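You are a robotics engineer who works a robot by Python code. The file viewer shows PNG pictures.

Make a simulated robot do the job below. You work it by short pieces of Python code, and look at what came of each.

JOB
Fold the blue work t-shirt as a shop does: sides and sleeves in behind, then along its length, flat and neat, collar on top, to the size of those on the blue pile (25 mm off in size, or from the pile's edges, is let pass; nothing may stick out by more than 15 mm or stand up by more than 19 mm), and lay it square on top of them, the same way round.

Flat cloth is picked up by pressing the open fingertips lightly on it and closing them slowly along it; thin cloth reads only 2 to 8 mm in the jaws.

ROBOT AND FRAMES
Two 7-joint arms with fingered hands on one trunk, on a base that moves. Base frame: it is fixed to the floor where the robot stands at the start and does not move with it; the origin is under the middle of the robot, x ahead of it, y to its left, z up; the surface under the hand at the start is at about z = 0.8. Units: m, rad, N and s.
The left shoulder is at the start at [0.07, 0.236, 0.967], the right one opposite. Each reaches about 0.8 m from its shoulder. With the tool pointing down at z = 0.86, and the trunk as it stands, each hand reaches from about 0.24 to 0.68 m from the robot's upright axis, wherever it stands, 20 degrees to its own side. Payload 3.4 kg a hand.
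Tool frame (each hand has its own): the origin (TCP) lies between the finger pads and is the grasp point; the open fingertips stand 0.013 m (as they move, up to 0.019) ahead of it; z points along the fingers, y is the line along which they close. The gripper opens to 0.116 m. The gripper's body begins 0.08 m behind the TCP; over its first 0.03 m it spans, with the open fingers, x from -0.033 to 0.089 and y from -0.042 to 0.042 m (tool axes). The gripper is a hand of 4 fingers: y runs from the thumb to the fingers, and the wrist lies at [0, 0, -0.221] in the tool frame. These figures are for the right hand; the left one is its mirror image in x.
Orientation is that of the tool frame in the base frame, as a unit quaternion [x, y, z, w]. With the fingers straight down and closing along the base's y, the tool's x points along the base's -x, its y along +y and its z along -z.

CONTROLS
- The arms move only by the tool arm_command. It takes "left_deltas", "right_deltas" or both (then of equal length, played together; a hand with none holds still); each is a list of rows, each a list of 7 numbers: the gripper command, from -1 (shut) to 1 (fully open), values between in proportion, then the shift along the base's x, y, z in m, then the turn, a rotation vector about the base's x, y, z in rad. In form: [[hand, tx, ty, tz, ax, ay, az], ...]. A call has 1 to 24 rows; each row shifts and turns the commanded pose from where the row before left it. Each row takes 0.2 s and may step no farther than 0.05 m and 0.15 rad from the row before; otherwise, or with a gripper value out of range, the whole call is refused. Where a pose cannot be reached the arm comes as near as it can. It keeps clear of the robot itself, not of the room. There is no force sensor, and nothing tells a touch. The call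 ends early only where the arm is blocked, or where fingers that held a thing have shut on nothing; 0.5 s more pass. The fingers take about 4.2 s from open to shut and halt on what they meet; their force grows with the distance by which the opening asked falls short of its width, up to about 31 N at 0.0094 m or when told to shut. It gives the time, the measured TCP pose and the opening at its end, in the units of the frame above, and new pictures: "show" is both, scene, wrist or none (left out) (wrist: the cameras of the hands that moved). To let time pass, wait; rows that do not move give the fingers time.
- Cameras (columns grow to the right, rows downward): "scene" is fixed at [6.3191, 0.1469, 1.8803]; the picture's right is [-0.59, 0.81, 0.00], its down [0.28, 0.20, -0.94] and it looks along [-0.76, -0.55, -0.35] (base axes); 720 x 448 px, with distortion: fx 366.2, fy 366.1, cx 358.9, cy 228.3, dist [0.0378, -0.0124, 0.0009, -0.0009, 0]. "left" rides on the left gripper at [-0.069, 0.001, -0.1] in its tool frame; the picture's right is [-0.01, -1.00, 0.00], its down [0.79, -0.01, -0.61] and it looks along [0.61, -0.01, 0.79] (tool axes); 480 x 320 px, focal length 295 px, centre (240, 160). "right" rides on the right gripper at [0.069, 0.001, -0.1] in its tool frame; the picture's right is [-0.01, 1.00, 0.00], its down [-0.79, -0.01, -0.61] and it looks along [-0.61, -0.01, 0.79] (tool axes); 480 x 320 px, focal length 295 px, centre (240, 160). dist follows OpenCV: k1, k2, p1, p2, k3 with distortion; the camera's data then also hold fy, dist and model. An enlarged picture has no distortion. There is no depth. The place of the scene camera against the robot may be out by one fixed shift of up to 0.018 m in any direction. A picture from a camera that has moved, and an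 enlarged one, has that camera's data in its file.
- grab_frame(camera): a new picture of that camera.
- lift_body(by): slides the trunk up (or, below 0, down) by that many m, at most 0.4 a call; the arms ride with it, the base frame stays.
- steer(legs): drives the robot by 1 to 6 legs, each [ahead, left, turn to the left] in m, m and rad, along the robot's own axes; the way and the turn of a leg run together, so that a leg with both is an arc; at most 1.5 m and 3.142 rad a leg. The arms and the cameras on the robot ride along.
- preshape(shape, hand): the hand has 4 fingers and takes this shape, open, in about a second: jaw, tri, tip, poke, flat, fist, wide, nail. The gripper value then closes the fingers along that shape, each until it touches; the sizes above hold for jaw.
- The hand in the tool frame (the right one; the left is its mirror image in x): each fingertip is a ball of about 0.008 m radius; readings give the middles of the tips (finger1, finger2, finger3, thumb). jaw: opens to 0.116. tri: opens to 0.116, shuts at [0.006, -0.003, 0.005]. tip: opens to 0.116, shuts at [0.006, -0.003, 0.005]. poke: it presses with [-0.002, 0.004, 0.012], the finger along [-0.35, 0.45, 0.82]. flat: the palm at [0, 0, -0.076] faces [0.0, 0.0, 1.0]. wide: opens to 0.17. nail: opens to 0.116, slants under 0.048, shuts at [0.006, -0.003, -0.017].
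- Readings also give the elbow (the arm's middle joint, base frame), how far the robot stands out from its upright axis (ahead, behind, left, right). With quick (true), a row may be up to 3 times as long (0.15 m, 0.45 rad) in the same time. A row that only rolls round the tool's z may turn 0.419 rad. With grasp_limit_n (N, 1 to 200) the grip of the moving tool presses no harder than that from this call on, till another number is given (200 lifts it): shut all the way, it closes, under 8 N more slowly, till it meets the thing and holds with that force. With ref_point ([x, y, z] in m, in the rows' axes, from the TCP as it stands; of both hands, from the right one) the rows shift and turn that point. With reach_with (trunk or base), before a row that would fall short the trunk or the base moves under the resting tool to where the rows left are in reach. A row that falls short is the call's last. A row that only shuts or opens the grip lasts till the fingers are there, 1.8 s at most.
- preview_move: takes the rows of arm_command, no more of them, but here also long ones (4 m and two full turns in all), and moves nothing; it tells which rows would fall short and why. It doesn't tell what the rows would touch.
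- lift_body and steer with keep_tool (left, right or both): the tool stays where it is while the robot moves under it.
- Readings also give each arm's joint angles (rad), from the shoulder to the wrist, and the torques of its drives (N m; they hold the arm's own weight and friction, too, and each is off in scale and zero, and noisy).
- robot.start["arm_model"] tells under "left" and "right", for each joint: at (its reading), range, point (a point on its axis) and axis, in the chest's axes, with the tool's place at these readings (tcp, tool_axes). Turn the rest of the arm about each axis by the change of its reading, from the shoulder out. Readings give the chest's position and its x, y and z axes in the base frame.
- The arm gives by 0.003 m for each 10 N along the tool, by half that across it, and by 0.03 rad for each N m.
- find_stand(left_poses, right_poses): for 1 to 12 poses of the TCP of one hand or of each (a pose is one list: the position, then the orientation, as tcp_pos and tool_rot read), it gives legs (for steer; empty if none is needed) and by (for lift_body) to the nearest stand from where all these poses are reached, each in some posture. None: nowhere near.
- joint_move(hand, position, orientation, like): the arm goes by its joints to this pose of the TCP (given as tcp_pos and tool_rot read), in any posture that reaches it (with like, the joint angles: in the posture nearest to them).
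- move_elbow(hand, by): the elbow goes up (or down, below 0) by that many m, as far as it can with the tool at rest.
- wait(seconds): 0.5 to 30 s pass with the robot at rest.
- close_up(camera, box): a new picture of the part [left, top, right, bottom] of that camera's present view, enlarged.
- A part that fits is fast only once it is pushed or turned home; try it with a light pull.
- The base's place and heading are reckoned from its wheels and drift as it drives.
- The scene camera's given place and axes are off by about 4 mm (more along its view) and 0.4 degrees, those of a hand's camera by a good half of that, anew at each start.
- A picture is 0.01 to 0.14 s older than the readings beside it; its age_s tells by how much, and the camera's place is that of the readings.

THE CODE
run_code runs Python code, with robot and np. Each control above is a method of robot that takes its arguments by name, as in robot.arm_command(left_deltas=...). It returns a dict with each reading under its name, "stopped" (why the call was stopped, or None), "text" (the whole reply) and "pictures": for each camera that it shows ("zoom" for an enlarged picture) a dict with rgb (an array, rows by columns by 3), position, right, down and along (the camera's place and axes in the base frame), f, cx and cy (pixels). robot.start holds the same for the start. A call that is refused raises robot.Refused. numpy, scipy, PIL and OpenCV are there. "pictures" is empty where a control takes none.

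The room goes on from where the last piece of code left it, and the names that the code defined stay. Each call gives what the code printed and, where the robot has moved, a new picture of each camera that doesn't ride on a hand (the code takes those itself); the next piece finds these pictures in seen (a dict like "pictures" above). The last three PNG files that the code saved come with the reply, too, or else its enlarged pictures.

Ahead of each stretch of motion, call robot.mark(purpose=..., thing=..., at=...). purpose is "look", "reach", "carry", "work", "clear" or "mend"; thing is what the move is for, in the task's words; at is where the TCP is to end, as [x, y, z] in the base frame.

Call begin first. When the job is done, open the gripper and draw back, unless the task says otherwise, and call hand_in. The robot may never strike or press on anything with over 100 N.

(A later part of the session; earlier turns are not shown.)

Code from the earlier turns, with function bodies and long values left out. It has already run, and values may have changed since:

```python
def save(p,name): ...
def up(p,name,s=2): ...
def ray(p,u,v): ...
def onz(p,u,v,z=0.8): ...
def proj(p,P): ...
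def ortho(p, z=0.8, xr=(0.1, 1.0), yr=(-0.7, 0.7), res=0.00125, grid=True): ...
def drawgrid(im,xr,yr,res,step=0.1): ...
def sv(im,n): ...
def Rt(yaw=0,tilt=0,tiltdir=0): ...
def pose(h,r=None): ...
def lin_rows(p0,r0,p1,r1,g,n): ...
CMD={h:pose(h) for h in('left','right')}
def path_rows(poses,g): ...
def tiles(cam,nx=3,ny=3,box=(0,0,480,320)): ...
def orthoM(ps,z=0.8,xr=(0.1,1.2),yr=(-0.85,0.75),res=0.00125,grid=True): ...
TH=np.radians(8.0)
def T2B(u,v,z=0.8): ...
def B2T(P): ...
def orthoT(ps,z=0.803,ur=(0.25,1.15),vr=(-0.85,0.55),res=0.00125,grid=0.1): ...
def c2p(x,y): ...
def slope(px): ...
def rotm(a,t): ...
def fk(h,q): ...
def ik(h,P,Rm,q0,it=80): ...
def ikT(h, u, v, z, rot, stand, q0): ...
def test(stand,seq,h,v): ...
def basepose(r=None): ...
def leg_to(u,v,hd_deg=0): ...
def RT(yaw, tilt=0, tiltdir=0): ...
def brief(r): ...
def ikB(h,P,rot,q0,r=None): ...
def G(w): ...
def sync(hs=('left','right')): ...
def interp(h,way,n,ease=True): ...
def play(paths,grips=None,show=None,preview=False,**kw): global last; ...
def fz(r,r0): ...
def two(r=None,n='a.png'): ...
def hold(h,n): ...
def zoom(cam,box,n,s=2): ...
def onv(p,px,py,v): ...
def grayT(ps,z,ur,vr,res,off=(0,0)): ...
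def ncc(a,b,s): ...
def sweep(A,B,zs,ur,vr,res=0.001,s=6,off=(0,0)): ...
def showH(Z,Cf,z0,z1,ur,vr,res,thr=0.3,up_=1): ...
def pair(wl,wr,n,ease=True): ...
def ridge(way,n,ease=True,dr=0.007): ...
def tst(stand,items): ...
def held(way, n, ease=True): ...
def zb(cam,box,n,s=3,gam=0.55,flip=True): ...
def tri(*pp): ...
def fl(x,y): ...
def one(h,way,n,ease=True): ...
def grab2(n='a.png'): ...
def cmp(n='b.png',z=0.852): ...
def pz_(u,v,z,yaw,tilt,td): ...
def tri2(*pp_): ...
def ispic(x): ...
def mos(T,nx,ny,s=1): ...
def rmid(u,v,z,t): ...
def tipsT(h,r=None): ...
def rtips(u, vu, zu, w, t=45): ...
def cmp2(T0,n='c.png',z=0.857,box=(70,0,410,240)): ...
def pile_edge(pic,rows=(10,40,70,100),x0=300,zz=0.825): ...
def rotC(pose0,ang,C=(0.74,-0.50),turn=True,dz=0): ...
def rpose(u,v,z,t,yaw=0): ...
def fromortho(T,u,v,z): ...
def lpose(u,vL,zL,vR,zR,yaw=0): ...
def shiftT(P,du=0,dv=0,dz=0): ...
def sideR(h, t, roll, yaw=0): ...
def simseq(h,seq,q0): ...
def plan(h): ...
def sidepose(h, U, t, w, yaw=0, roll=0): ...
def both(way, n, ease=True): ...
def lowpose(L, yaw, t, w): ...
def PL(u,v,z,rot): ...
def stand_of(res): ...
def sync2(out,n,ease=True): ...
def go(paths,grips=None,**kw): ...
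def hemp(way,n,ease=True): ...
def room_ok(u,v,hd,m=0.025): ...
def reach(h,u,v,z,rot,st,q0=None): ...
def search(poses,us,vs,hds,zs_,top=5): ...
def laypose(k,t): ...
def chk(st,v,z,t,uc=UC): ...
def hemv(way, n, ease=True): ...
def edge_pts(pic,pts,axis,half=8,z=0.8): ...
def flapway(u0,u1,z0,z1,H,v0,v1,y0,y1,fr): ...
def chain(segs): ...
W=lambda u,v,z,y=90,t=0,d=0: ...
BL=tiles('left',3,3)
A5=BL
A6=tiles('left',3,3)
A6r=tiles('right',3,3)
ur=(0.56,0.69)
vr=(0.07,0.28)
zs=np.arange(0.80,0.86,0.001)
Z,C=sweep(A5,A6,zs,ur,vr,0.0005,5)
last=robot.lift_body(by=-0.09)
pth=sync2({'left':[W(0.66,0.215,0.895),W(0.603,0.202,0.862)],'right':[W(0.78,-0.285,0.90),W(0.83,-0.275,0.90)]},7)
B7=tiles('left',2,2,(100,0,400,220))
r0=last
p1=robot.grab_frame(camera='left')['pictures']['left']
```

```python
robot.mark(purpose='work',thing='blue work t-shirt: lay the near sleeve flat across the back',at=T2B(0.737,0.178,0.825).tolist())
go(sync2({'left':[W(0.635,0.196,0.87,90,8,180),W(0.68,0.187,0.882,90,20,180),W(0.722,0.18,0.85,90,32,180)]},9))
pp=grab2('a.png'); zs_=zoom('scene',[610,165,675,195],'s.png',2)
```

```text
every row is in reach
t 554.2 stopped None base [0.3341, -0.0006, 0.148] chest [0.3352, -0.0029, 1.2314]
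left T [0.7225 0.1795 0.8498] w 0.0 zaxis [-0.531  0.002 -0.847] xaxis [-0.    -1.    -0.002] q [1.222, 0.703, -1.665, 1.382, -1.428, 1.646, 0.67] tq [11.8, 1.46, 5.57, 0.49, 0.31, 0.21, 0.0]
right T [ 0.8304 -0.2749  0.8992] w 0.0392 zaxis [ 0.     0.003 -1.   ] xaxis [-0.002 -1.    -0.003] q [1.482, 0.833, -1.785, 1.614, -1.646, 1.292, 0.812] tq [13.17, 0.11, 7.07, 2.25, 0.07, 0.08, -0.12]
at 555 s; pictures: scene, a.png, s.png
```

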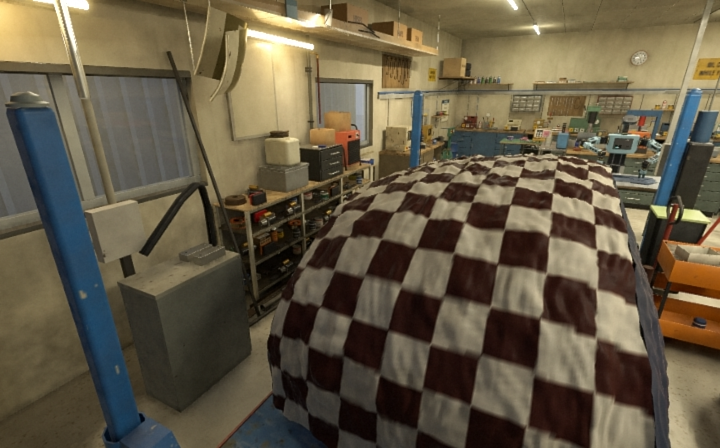

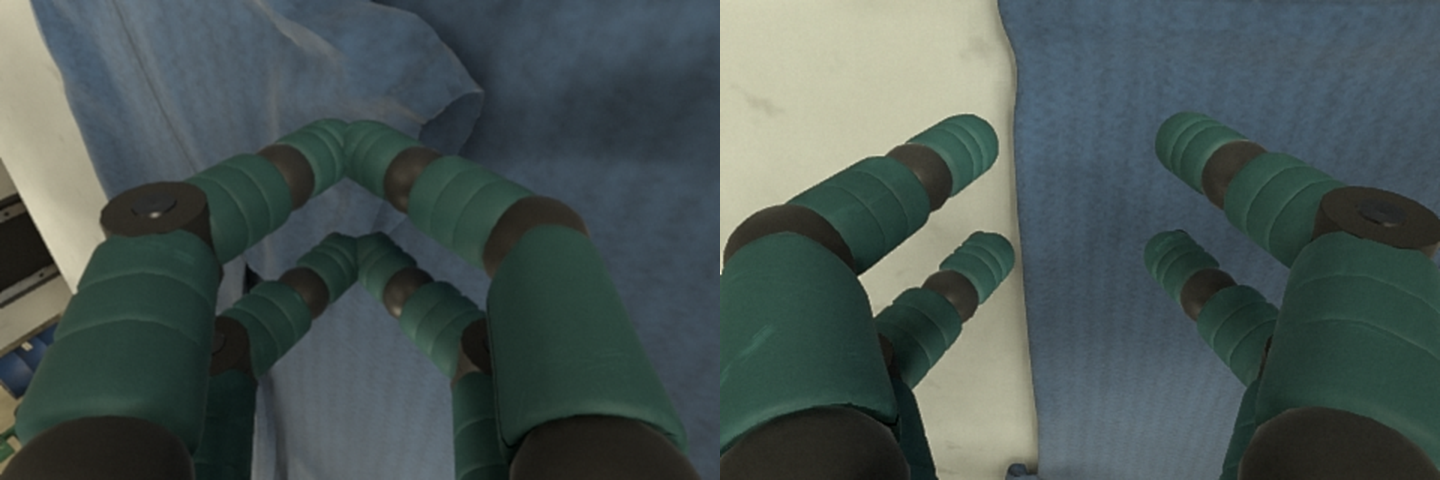

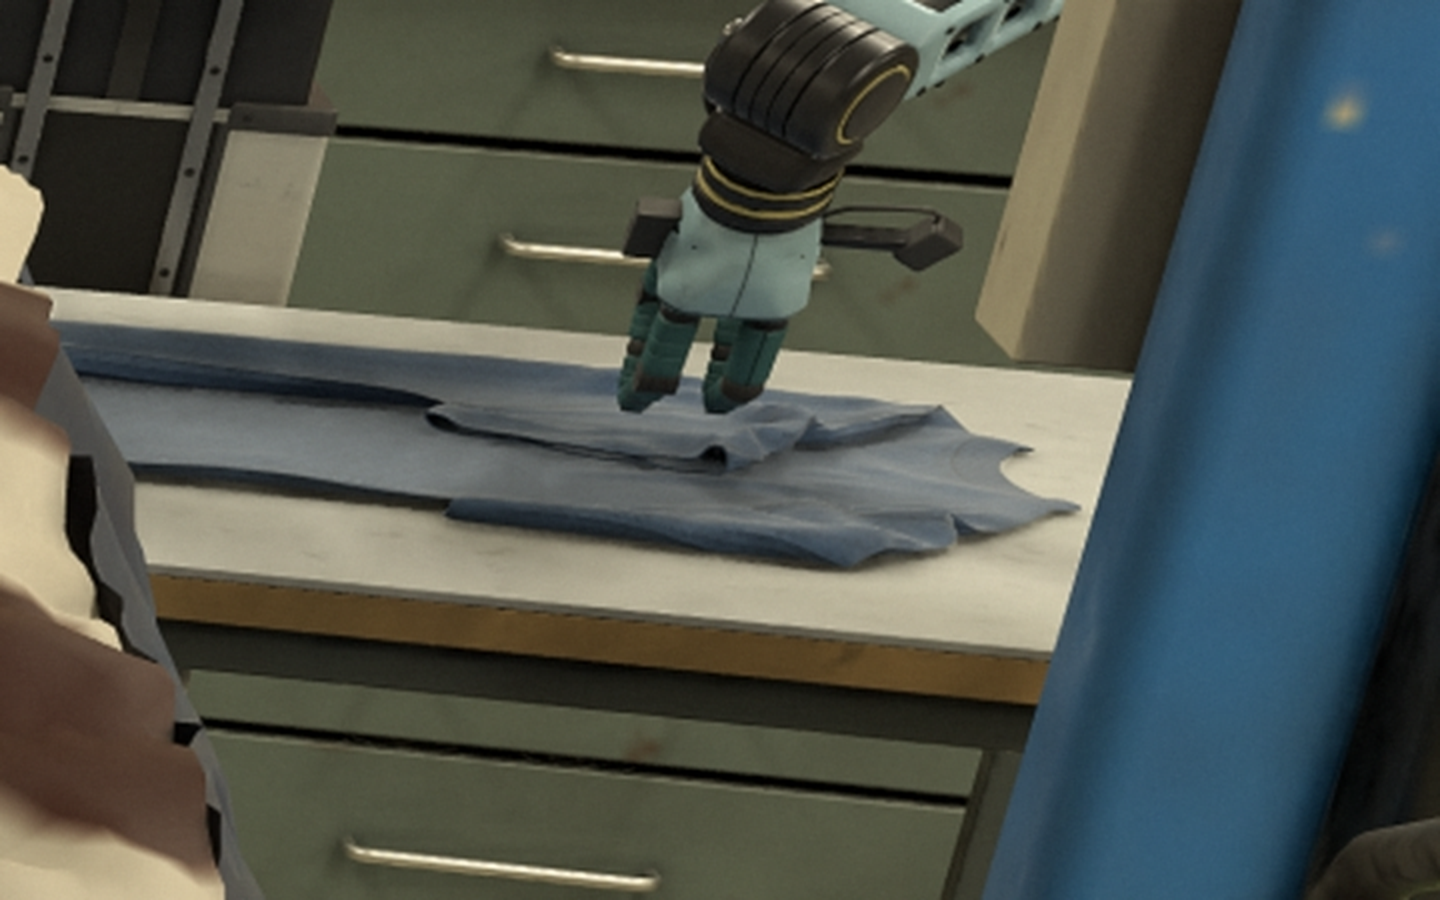

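```python
robot.mark(purpose='reach',thing='blue work t-shirt: far sleeve and far hem corner',at=T2B(0.90,0.2,0.815).tolist())
go(sync2({'left':[W(0.72,0.28,0.99)]},7),{'left':G(0.08)})
pp=grab2('a.png'); A8=tiles('left',3,3)
sv(orthoT(A8,0.81,(0.47,0.97),(-0.1,0.34),0.0005,0.025),'o.png')
zs_=zoom('scene',[615,170,670,192],'s.png',2)
```

```text
every row is in reach
t 557.1 stopped None base [0.3341, -0.0006, 0.148] chest [0.3342, -0.0023, 1.2314]
left T [0.72   0.2802 0.9899] w 0.0817 zaxis [-0.001  0.002 -1.   ] xaxis [ 0.002 -1.    -0.002] q [1.438, 1.401, -1.492, 2.11, -1.62, 1.538, 0.702] tq [6.83, 0.42, 6.07, -0.74, 0.05, -0.01, -0.03]
right T [ 0.8302 -0.2745  0.9   ] w 0.0392 zaxis [ 0.     0.003 -1.   ] xaxis [-0.002 -1.    -0.003] q [1.482, 0.831, -1.784, 1.611, -1.644, 1.292, 0.81] tq [13.46, -0.29, 7.14, 2.08, 0.01, 0.06, -0.13]
at 557 s; pictures: scene, a.png, o.png, s.png
```

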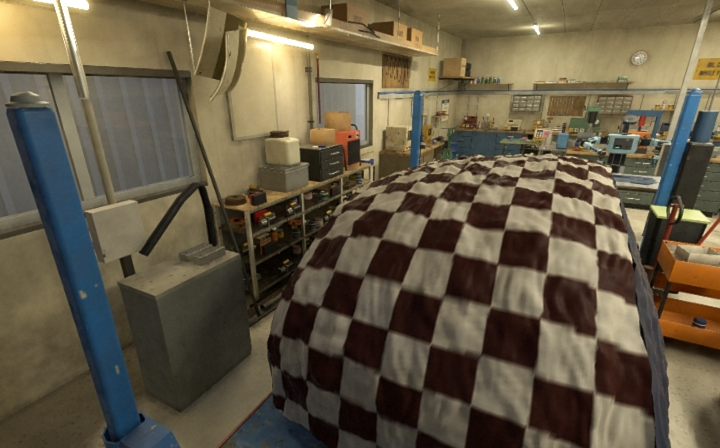

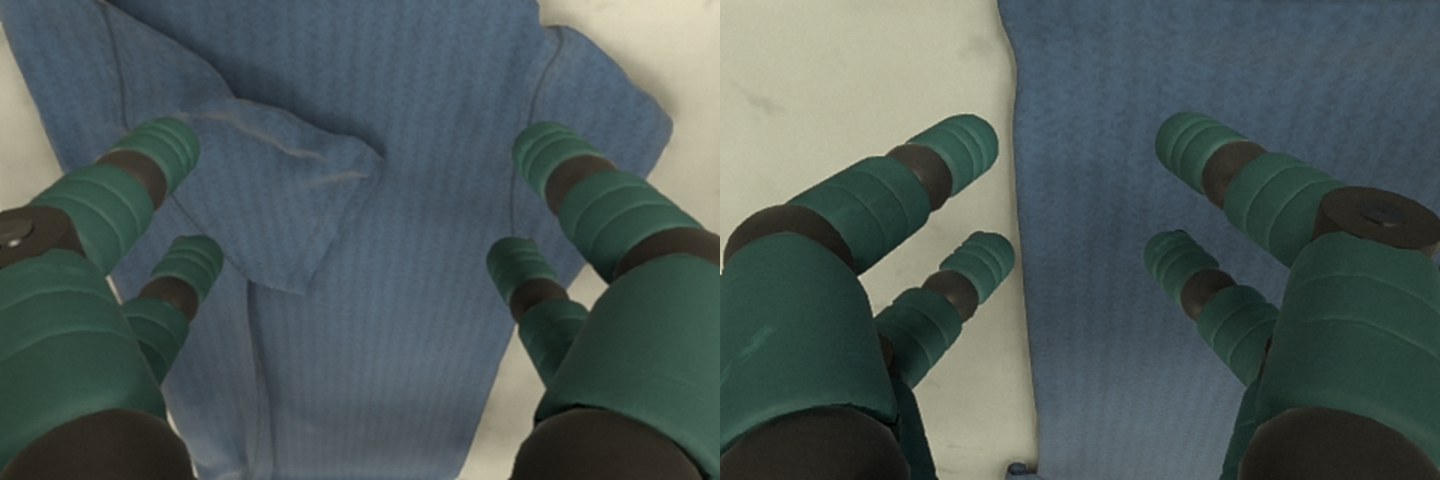

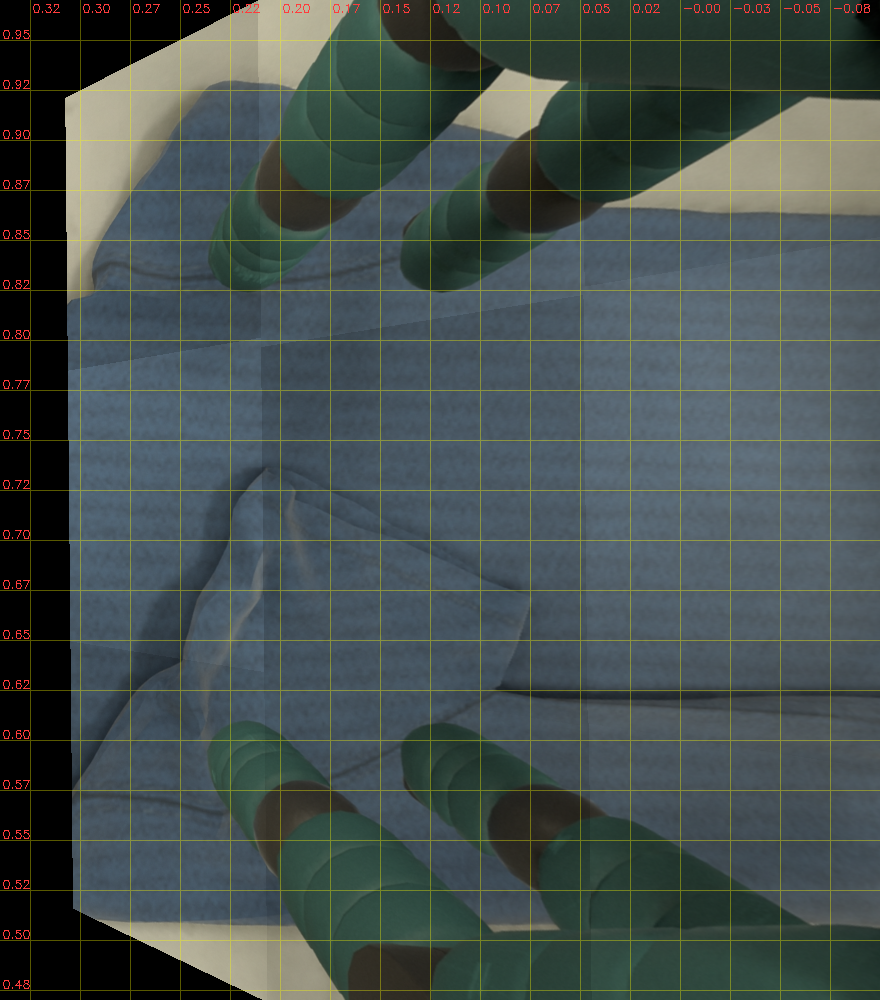

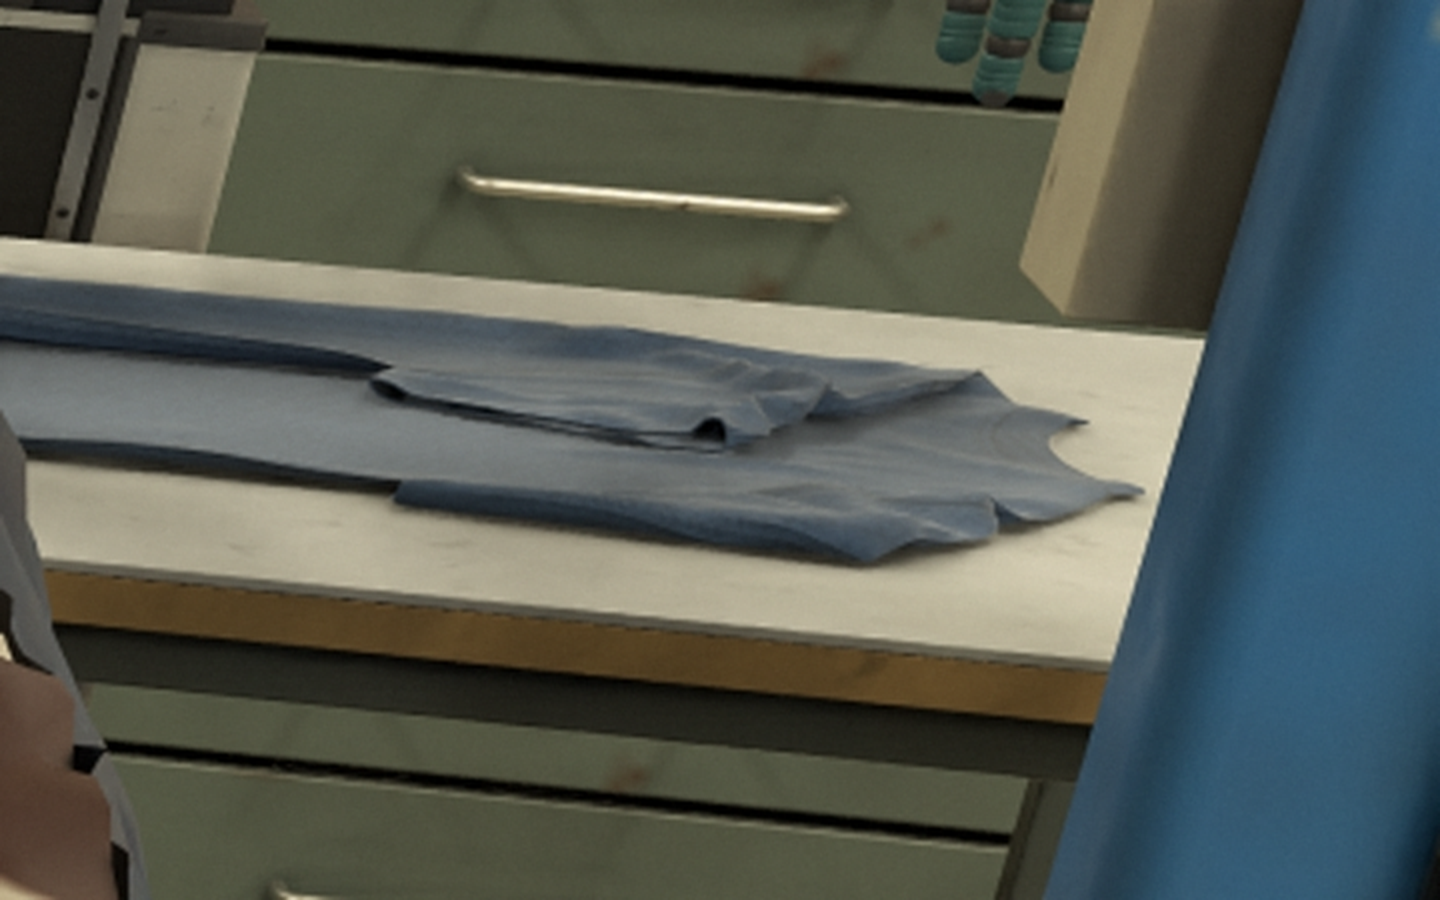

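```python
go(sync2({'left':[W(0.85,0.225,0.915),W(0.903,0.20,0.86)],'right':[W(0.845,-0.275,0.885),W(0.858,-0.275,0.86)]},8),{'left':G(0.04),'right':G(0.04)})
pp=grab2('a.png')
BL=tiles('left',2,2,(60,0,420,240));BR=tiles('right',2,2,(100,0,400,220))
sv(np.hstack([orthoT(BL,0.811,(0.80,0.98),(0.08,0.26),0.0003,0.02),orthoT(BR,0.806,(0.77,0.95),(-0.34,-0.16),0.0003,0.02)]),'o.png')
```

```text
every row is in reach
t 559.3 stopped None base [0.3341, -0.0006, 0.148] chest [0.3354, -0.0028, 1.2311]
left T [0.9021 0.1992 0.8597] w 0.0403 zaxis [-0.004  0.002 -1.   ] xaxis [ 0.    -1.    -0.002] q [1.297, 0.579, -1.592, 1.075, -1.696, 1.312, 0.506] tq [12.68, 1.49, 5.38, 0.12, 0.02, -0.09, 0.01]
right T [ 0.8576 -0.2747  0.8595] w 0.0392 zaxis [-0.001  0.002 -1.   ] xaxis [-0.002 -1.    -0.002] q [1.401, 0.719, -1.789, 1.403, -1.646, 1.223, 0.724] tq [14.05, -0.01, 6.6, 2.35, -0.06, -0.02, -0.08]
at 559 s; pictures: scene, a.png, o.png
```

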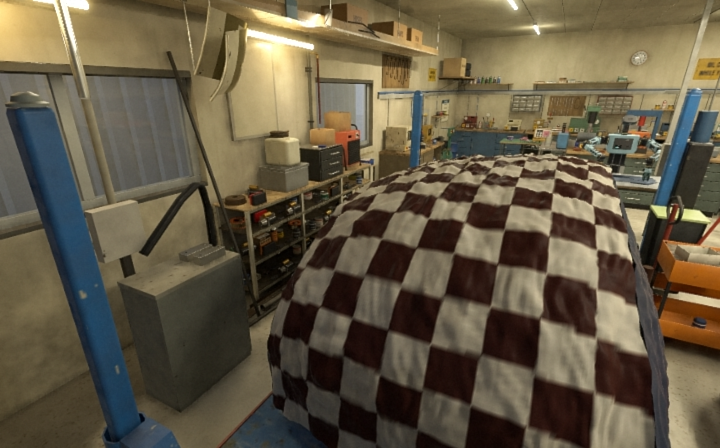

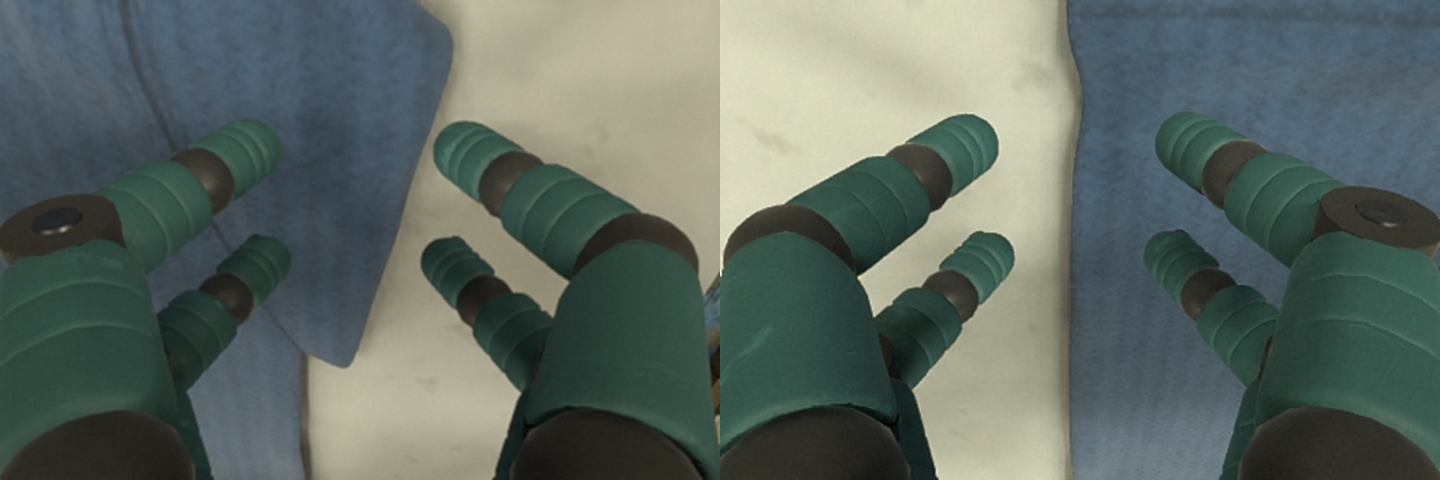

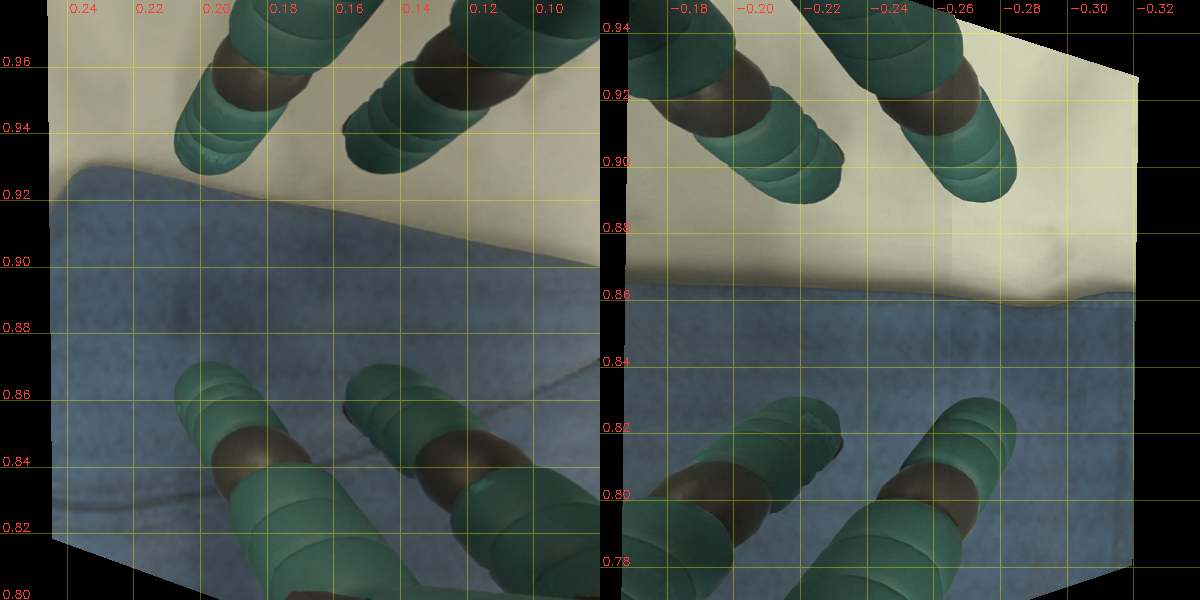

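```python
sv(orthoT(A6r,0.806,(0.45,0.95),(-0.36,0.14),0.0005,0.025),'o.png')
```

```text
at 559 s; pictures: o.png
```

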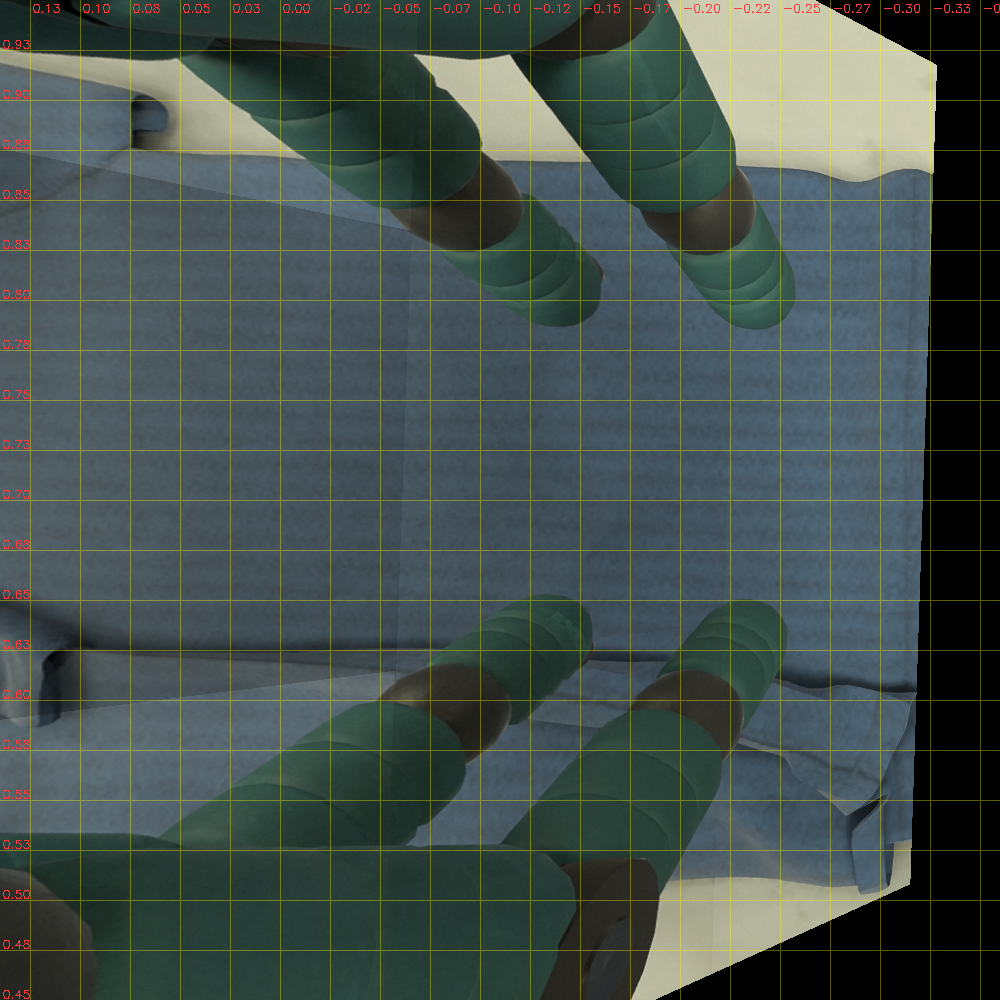

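```python
r0=last
go(sync2({'left':[W(0.907,0.197,0.8165,84)],'right':[W(0.845,-0.288,0.8145,90)]},5))
print(fz(last,r0)); print(tipsT('left'),tipsT('right'))
pp=grab2('b.png')
pth=sync2({'left':[shiftT(CMD['left'],-0.018,0.002,0)],'right':[shiftT(CMD['right'],-0.019,0,0)]},7,False)
pth={h:p+[p[-1]]*2 for h,p in pth.items()}
go(pth,{'left':-1,'right':-1})
pp=grab2('a.png')
```

```text
every row is in reach
t 560.9 stopped None base [0.3341, -0.0006, 0.148] chest [0.3349, -0.0028, 1.2312]
left T [0.9062 0.1963 0.8171] w 0.0403 zaxis [-0.002  0.003 -1.   ] xaxis [-0.1   -0.995 -0.003] q [1.227, 0.489, -1.604, 0.915, -1.702, 1.234, 0.344] tq [12.29, 1.02, 4.29, -0.26, 0.04, 0.05, -0.07]
right T [ 0.8449 -0.2876  0.815 ] w 0.0392 zaxis [-0.001  0.002 -1.   ] xaxis [-0.002 -1.    -0.002] q [1.319, 0.728, -1.813, 1.375, -1.688, 1.133, 0.709] tq [11.75, -0.06, 5.38, 2.1, 0.16, 0.28, -0.14]
{'left': 1.5, 'right': 4.9}
[[0.8813 0.2181 0.8128]
 [0.8765 0.1807 0.8128]
 [0.932  0.1746 0.8127]
 [0.9357 0.2118 0.8128]] [[ 0.8173 -0.3068  0.8113]
 [ 0.8175 -0.2679  0.8104]
 [ 0.8714 -0.2684  0.81  ]
 [ 0.873  -0.3055  0.8107]]
every row is in reach
t 563.4 stopped None base [0.3341, -0.0006, 0.148] chest [0.3343, -0.0028, 1.2311]
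left T [0.8882 0.1986 0.8167] w 0.0022 zaxis [-0.002  0.003 -1.   ] xaxis [-0.1   -0.995 -0.003] q [1.222, 0.569, -1.616, 1.059, -1.724, 1.229, 0.414] tq [11.69, 0.9, 4.72, -0.39, 0.01, -0.07, -0.05]
right T [ 0.8265 -0.2878  0.816 ] w 0.0 zaxis [ 0.     0.006 -1.   ] xaxis [-0.002 -1.    -0.006] q [1.321, 0.784, -1.822, 1.475, -1.717, 1.126, 0.761] tq [10.94, 0.46, 4.8, 2.23, -0.06, 0.06, -0.11]
at 563 s; pictures: scene, b.png, a.png
```

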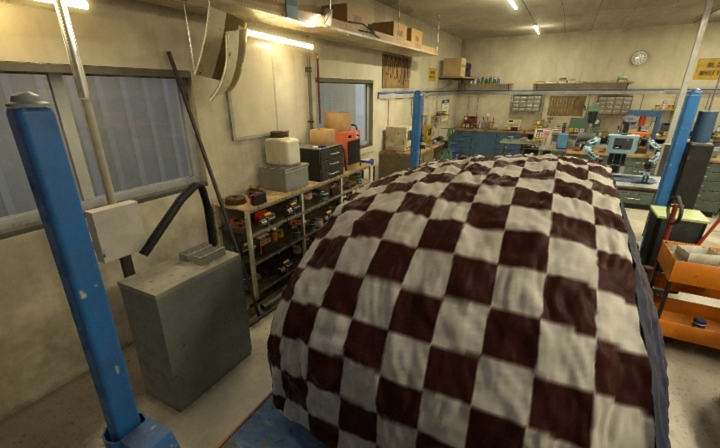

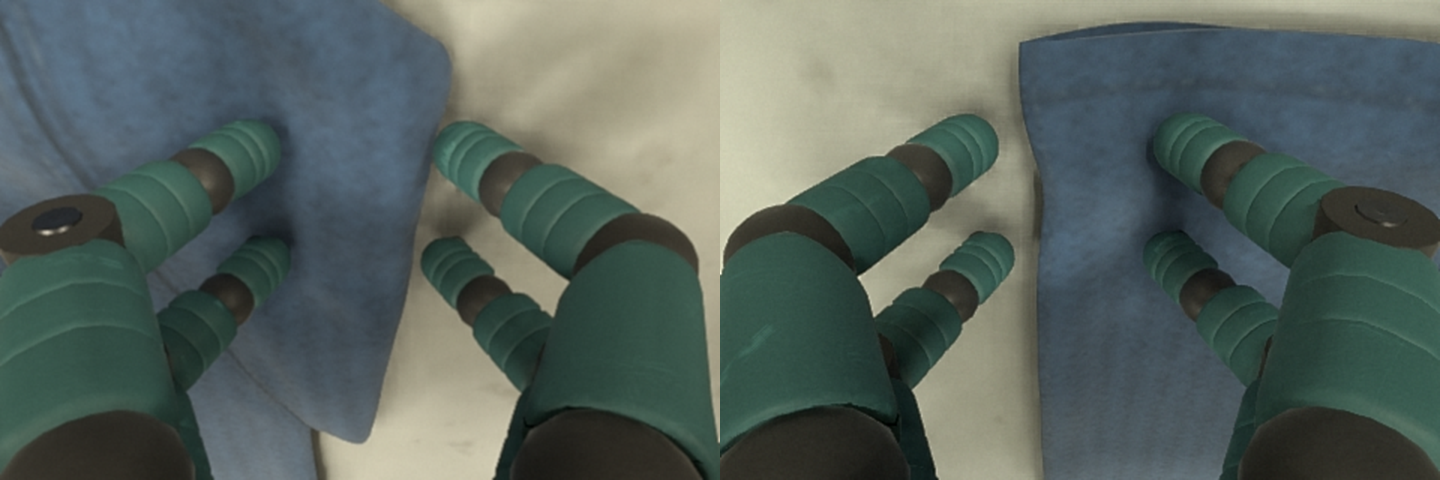

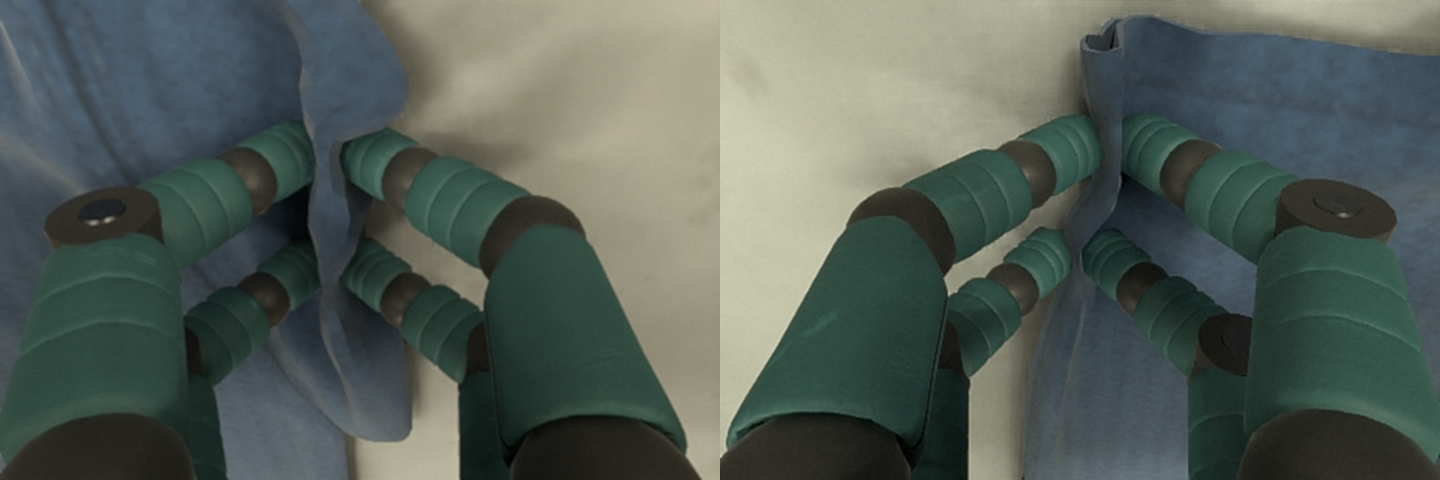

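```python
def flapway2(u0,u1,z0,z1,H,v0,v1,y0,y1,T,fr):
    out=[]
    for f,hh in fr:
        a=(f+1)/2
        out.append((T2B(u0+(u1-u0)*a,v0+(v1-v0)*a,z0+(z1-z0)*a+H*hh),RT(y0+(y1-y0)*a,T*a,0)))
    return out
robot.mark(purpose='work',thing='blue work t-shirt: fold the far side and sleeve in',at=T2B(0.672,0.2,0.835).tolist())
FR=[(-0.62,0.5),(-0.2,0.82),(0.2,0.8),(0.62,0.48),(0.9,0.15)]
go(sync2({'left':flapway2(0.888,0.672,0.817,0.832,0.112,0.1986,0.202,84,93,30,FR),'right':flapway2(0.8265,0.733,0.815,0.824,0.052,-0.288,-0.29,90,90,35,FR)},13))
pp=grab2('a.png'); zs_=zoom('scene',[600,160,680,200],'s.png',2)
BL=tiles('left',3,3);BR=tiles('right',3,3)
sv(np.vstack([orthoT(BL,0.809,(0.62,0.88),(-0.15,0.32),0.0005,0.025),orthoT(BR,0.807,(0.62,0.88),(-0.36,0.11),0.0005,0.025)]),'o.png')
```

```text
every row is in reach
t 566.8 stopped None base [0.3341, -0.0006, 0.148] chest [0.3335, -0.0028, 1.2318]
left T [0.6817 0.201  0.848 ] w 0.0022 zaxis [ 0.476  0.001 -0.879] xaxis [ 0.041 -0.999  0.021] q [1.002, 1.353, -1.82, 2.414, -2.843, 1.056, 1.513] tq [5.09, 3.37, 4.25, 2.3, -0.25, 0.02, -0.01]
right T [ 0.7397 -0.2898  0.8325] w 0.0 zaxis [ 0.534 -0.002 -0.846] xaxis [-0.    -1.     0.002] q [1.005, 1.222, -1.785, 2.236, -2.857, 1.014, 1.499] tq [6.58, 3.16, 5.36, 5.54, -0.66, 0.16, -0.09]
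at 567 s; pictures: scene, a.png, s.png, o.png
```

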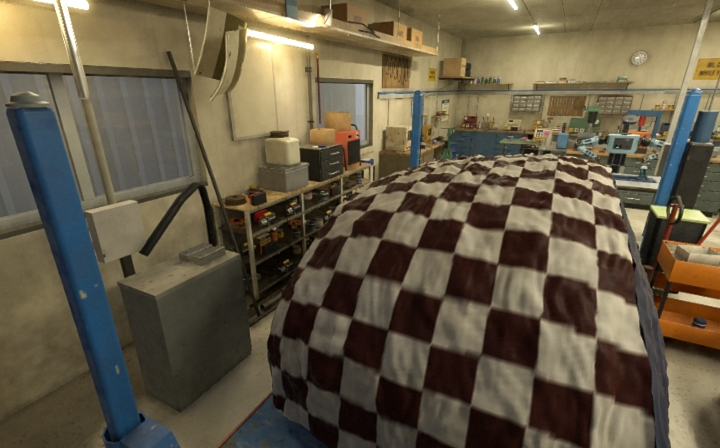

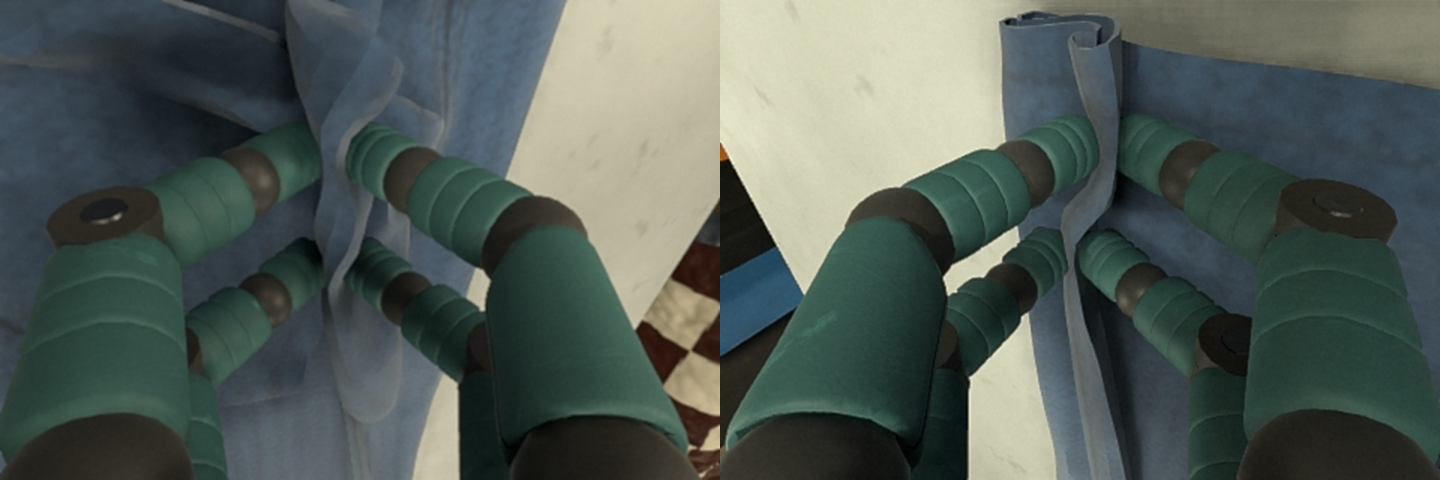

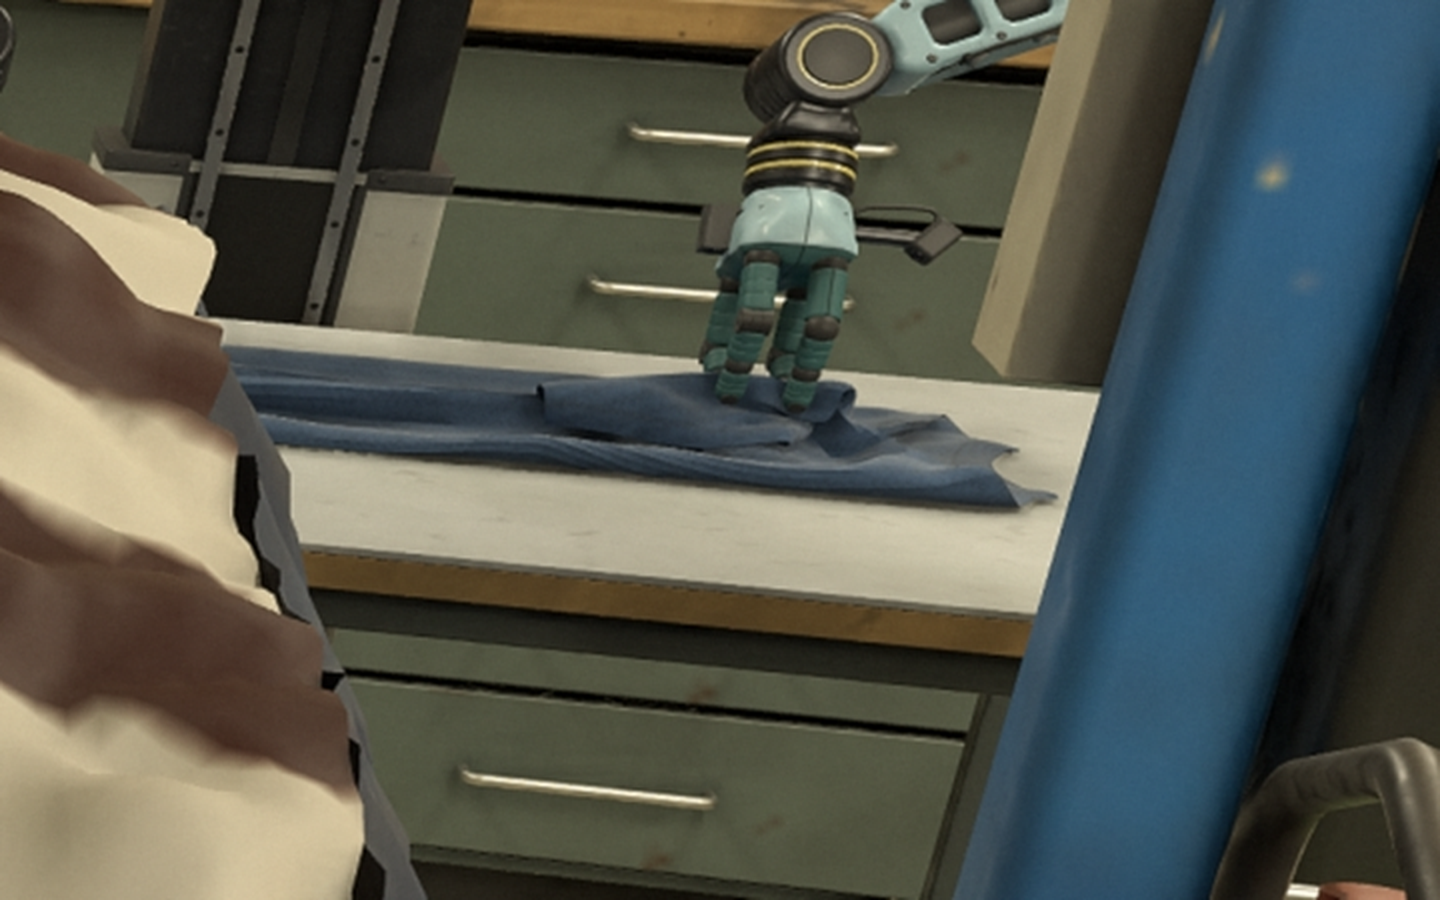

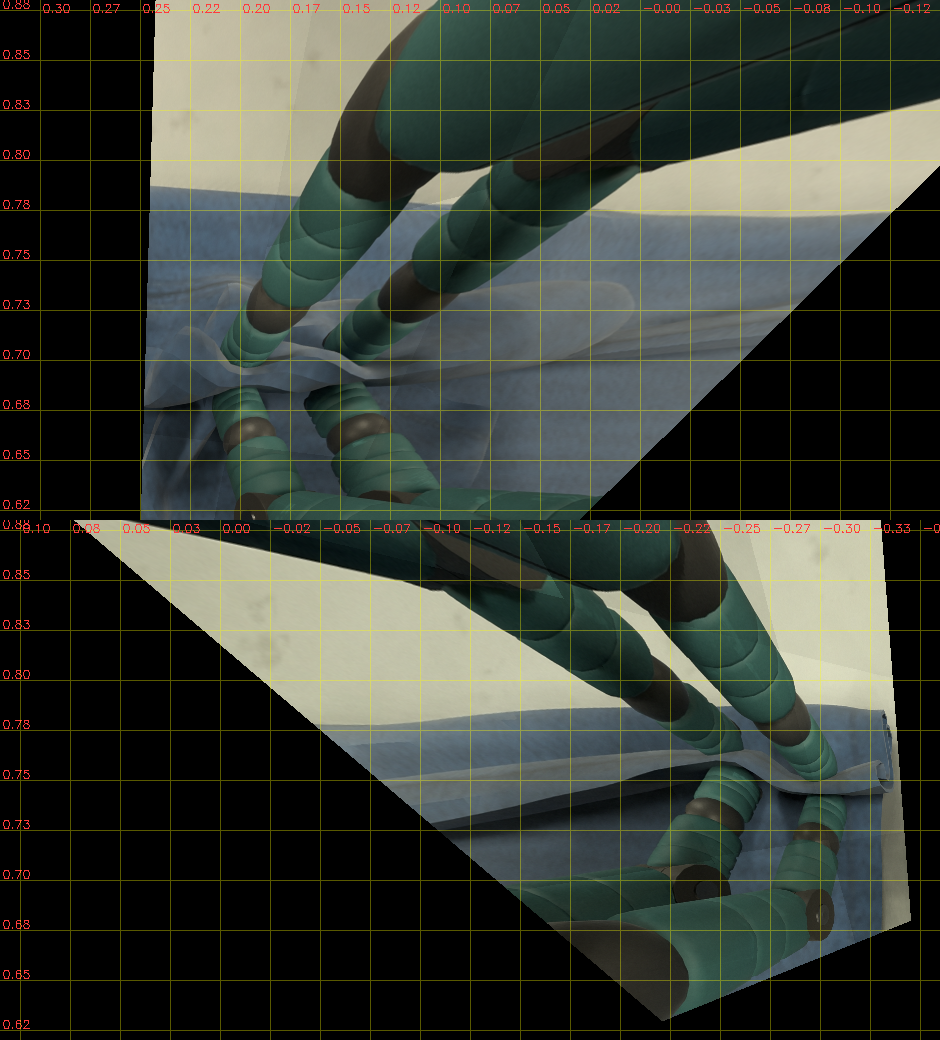

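```python
pth=chain([({'left':[W(0.668,0.203,0.838,93,30,0)],'right':[W(0.720,-0.291,0.826,90,33,0)]},4,True),
           ({'left':[W(0.662,0.203,0.843,93,28,0)],'right':[W(0.713,-0.291,0.831,90,30,0)]},5,False),
           ({'left':[W(0.635,0.205,0.845,92,18,0),W(0.63,0.225,0.89,90,6,0),W(0.69,0.29,0.99)],'right':[W(0.675,-0.291,0.832,90,20,0),W(0.66,-0.295,0.88,90,8,0),W(0.68,-0.32,0.99)]},12,True)])
gs=[-1]*4+[G(0.022)]*10+[G(0.06)]*7
go(pth,{'left':gs,'right':gs})
pp=grab2('a.png')
BL=tiles('left',3,3);BR=tiles('right',3,3)
sv(orthoT(BL,0.811,(0.47,0.85),(-0.2,0.34),0.0005,0.025),'o.png');sv(orthoT(BR,0.809,(0.47,0.85),(-0.36,0.18),0.0005,0.025),'o2.png')
```

```text
left hand would fall short: row 2, 4 (row 2: joint 5 at its end (1 is at the shoulder); short by 0.006 m and 0.017 rad; another posture of the arm reaches the last pose; with reach_with the robot looks for a place from which the rows are in reach)
right hand would fall short: row 1, 4 (row 1: joint 5 at its end (1 is at the shoulder); short by 0.006 m and 0.017 rad; another posture of the arm reaches the last pose; with reach_with the robot looks for a place from which the rows are in reach)
at 567 s; pictures: scene, a.png, o.png, o2.png
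```

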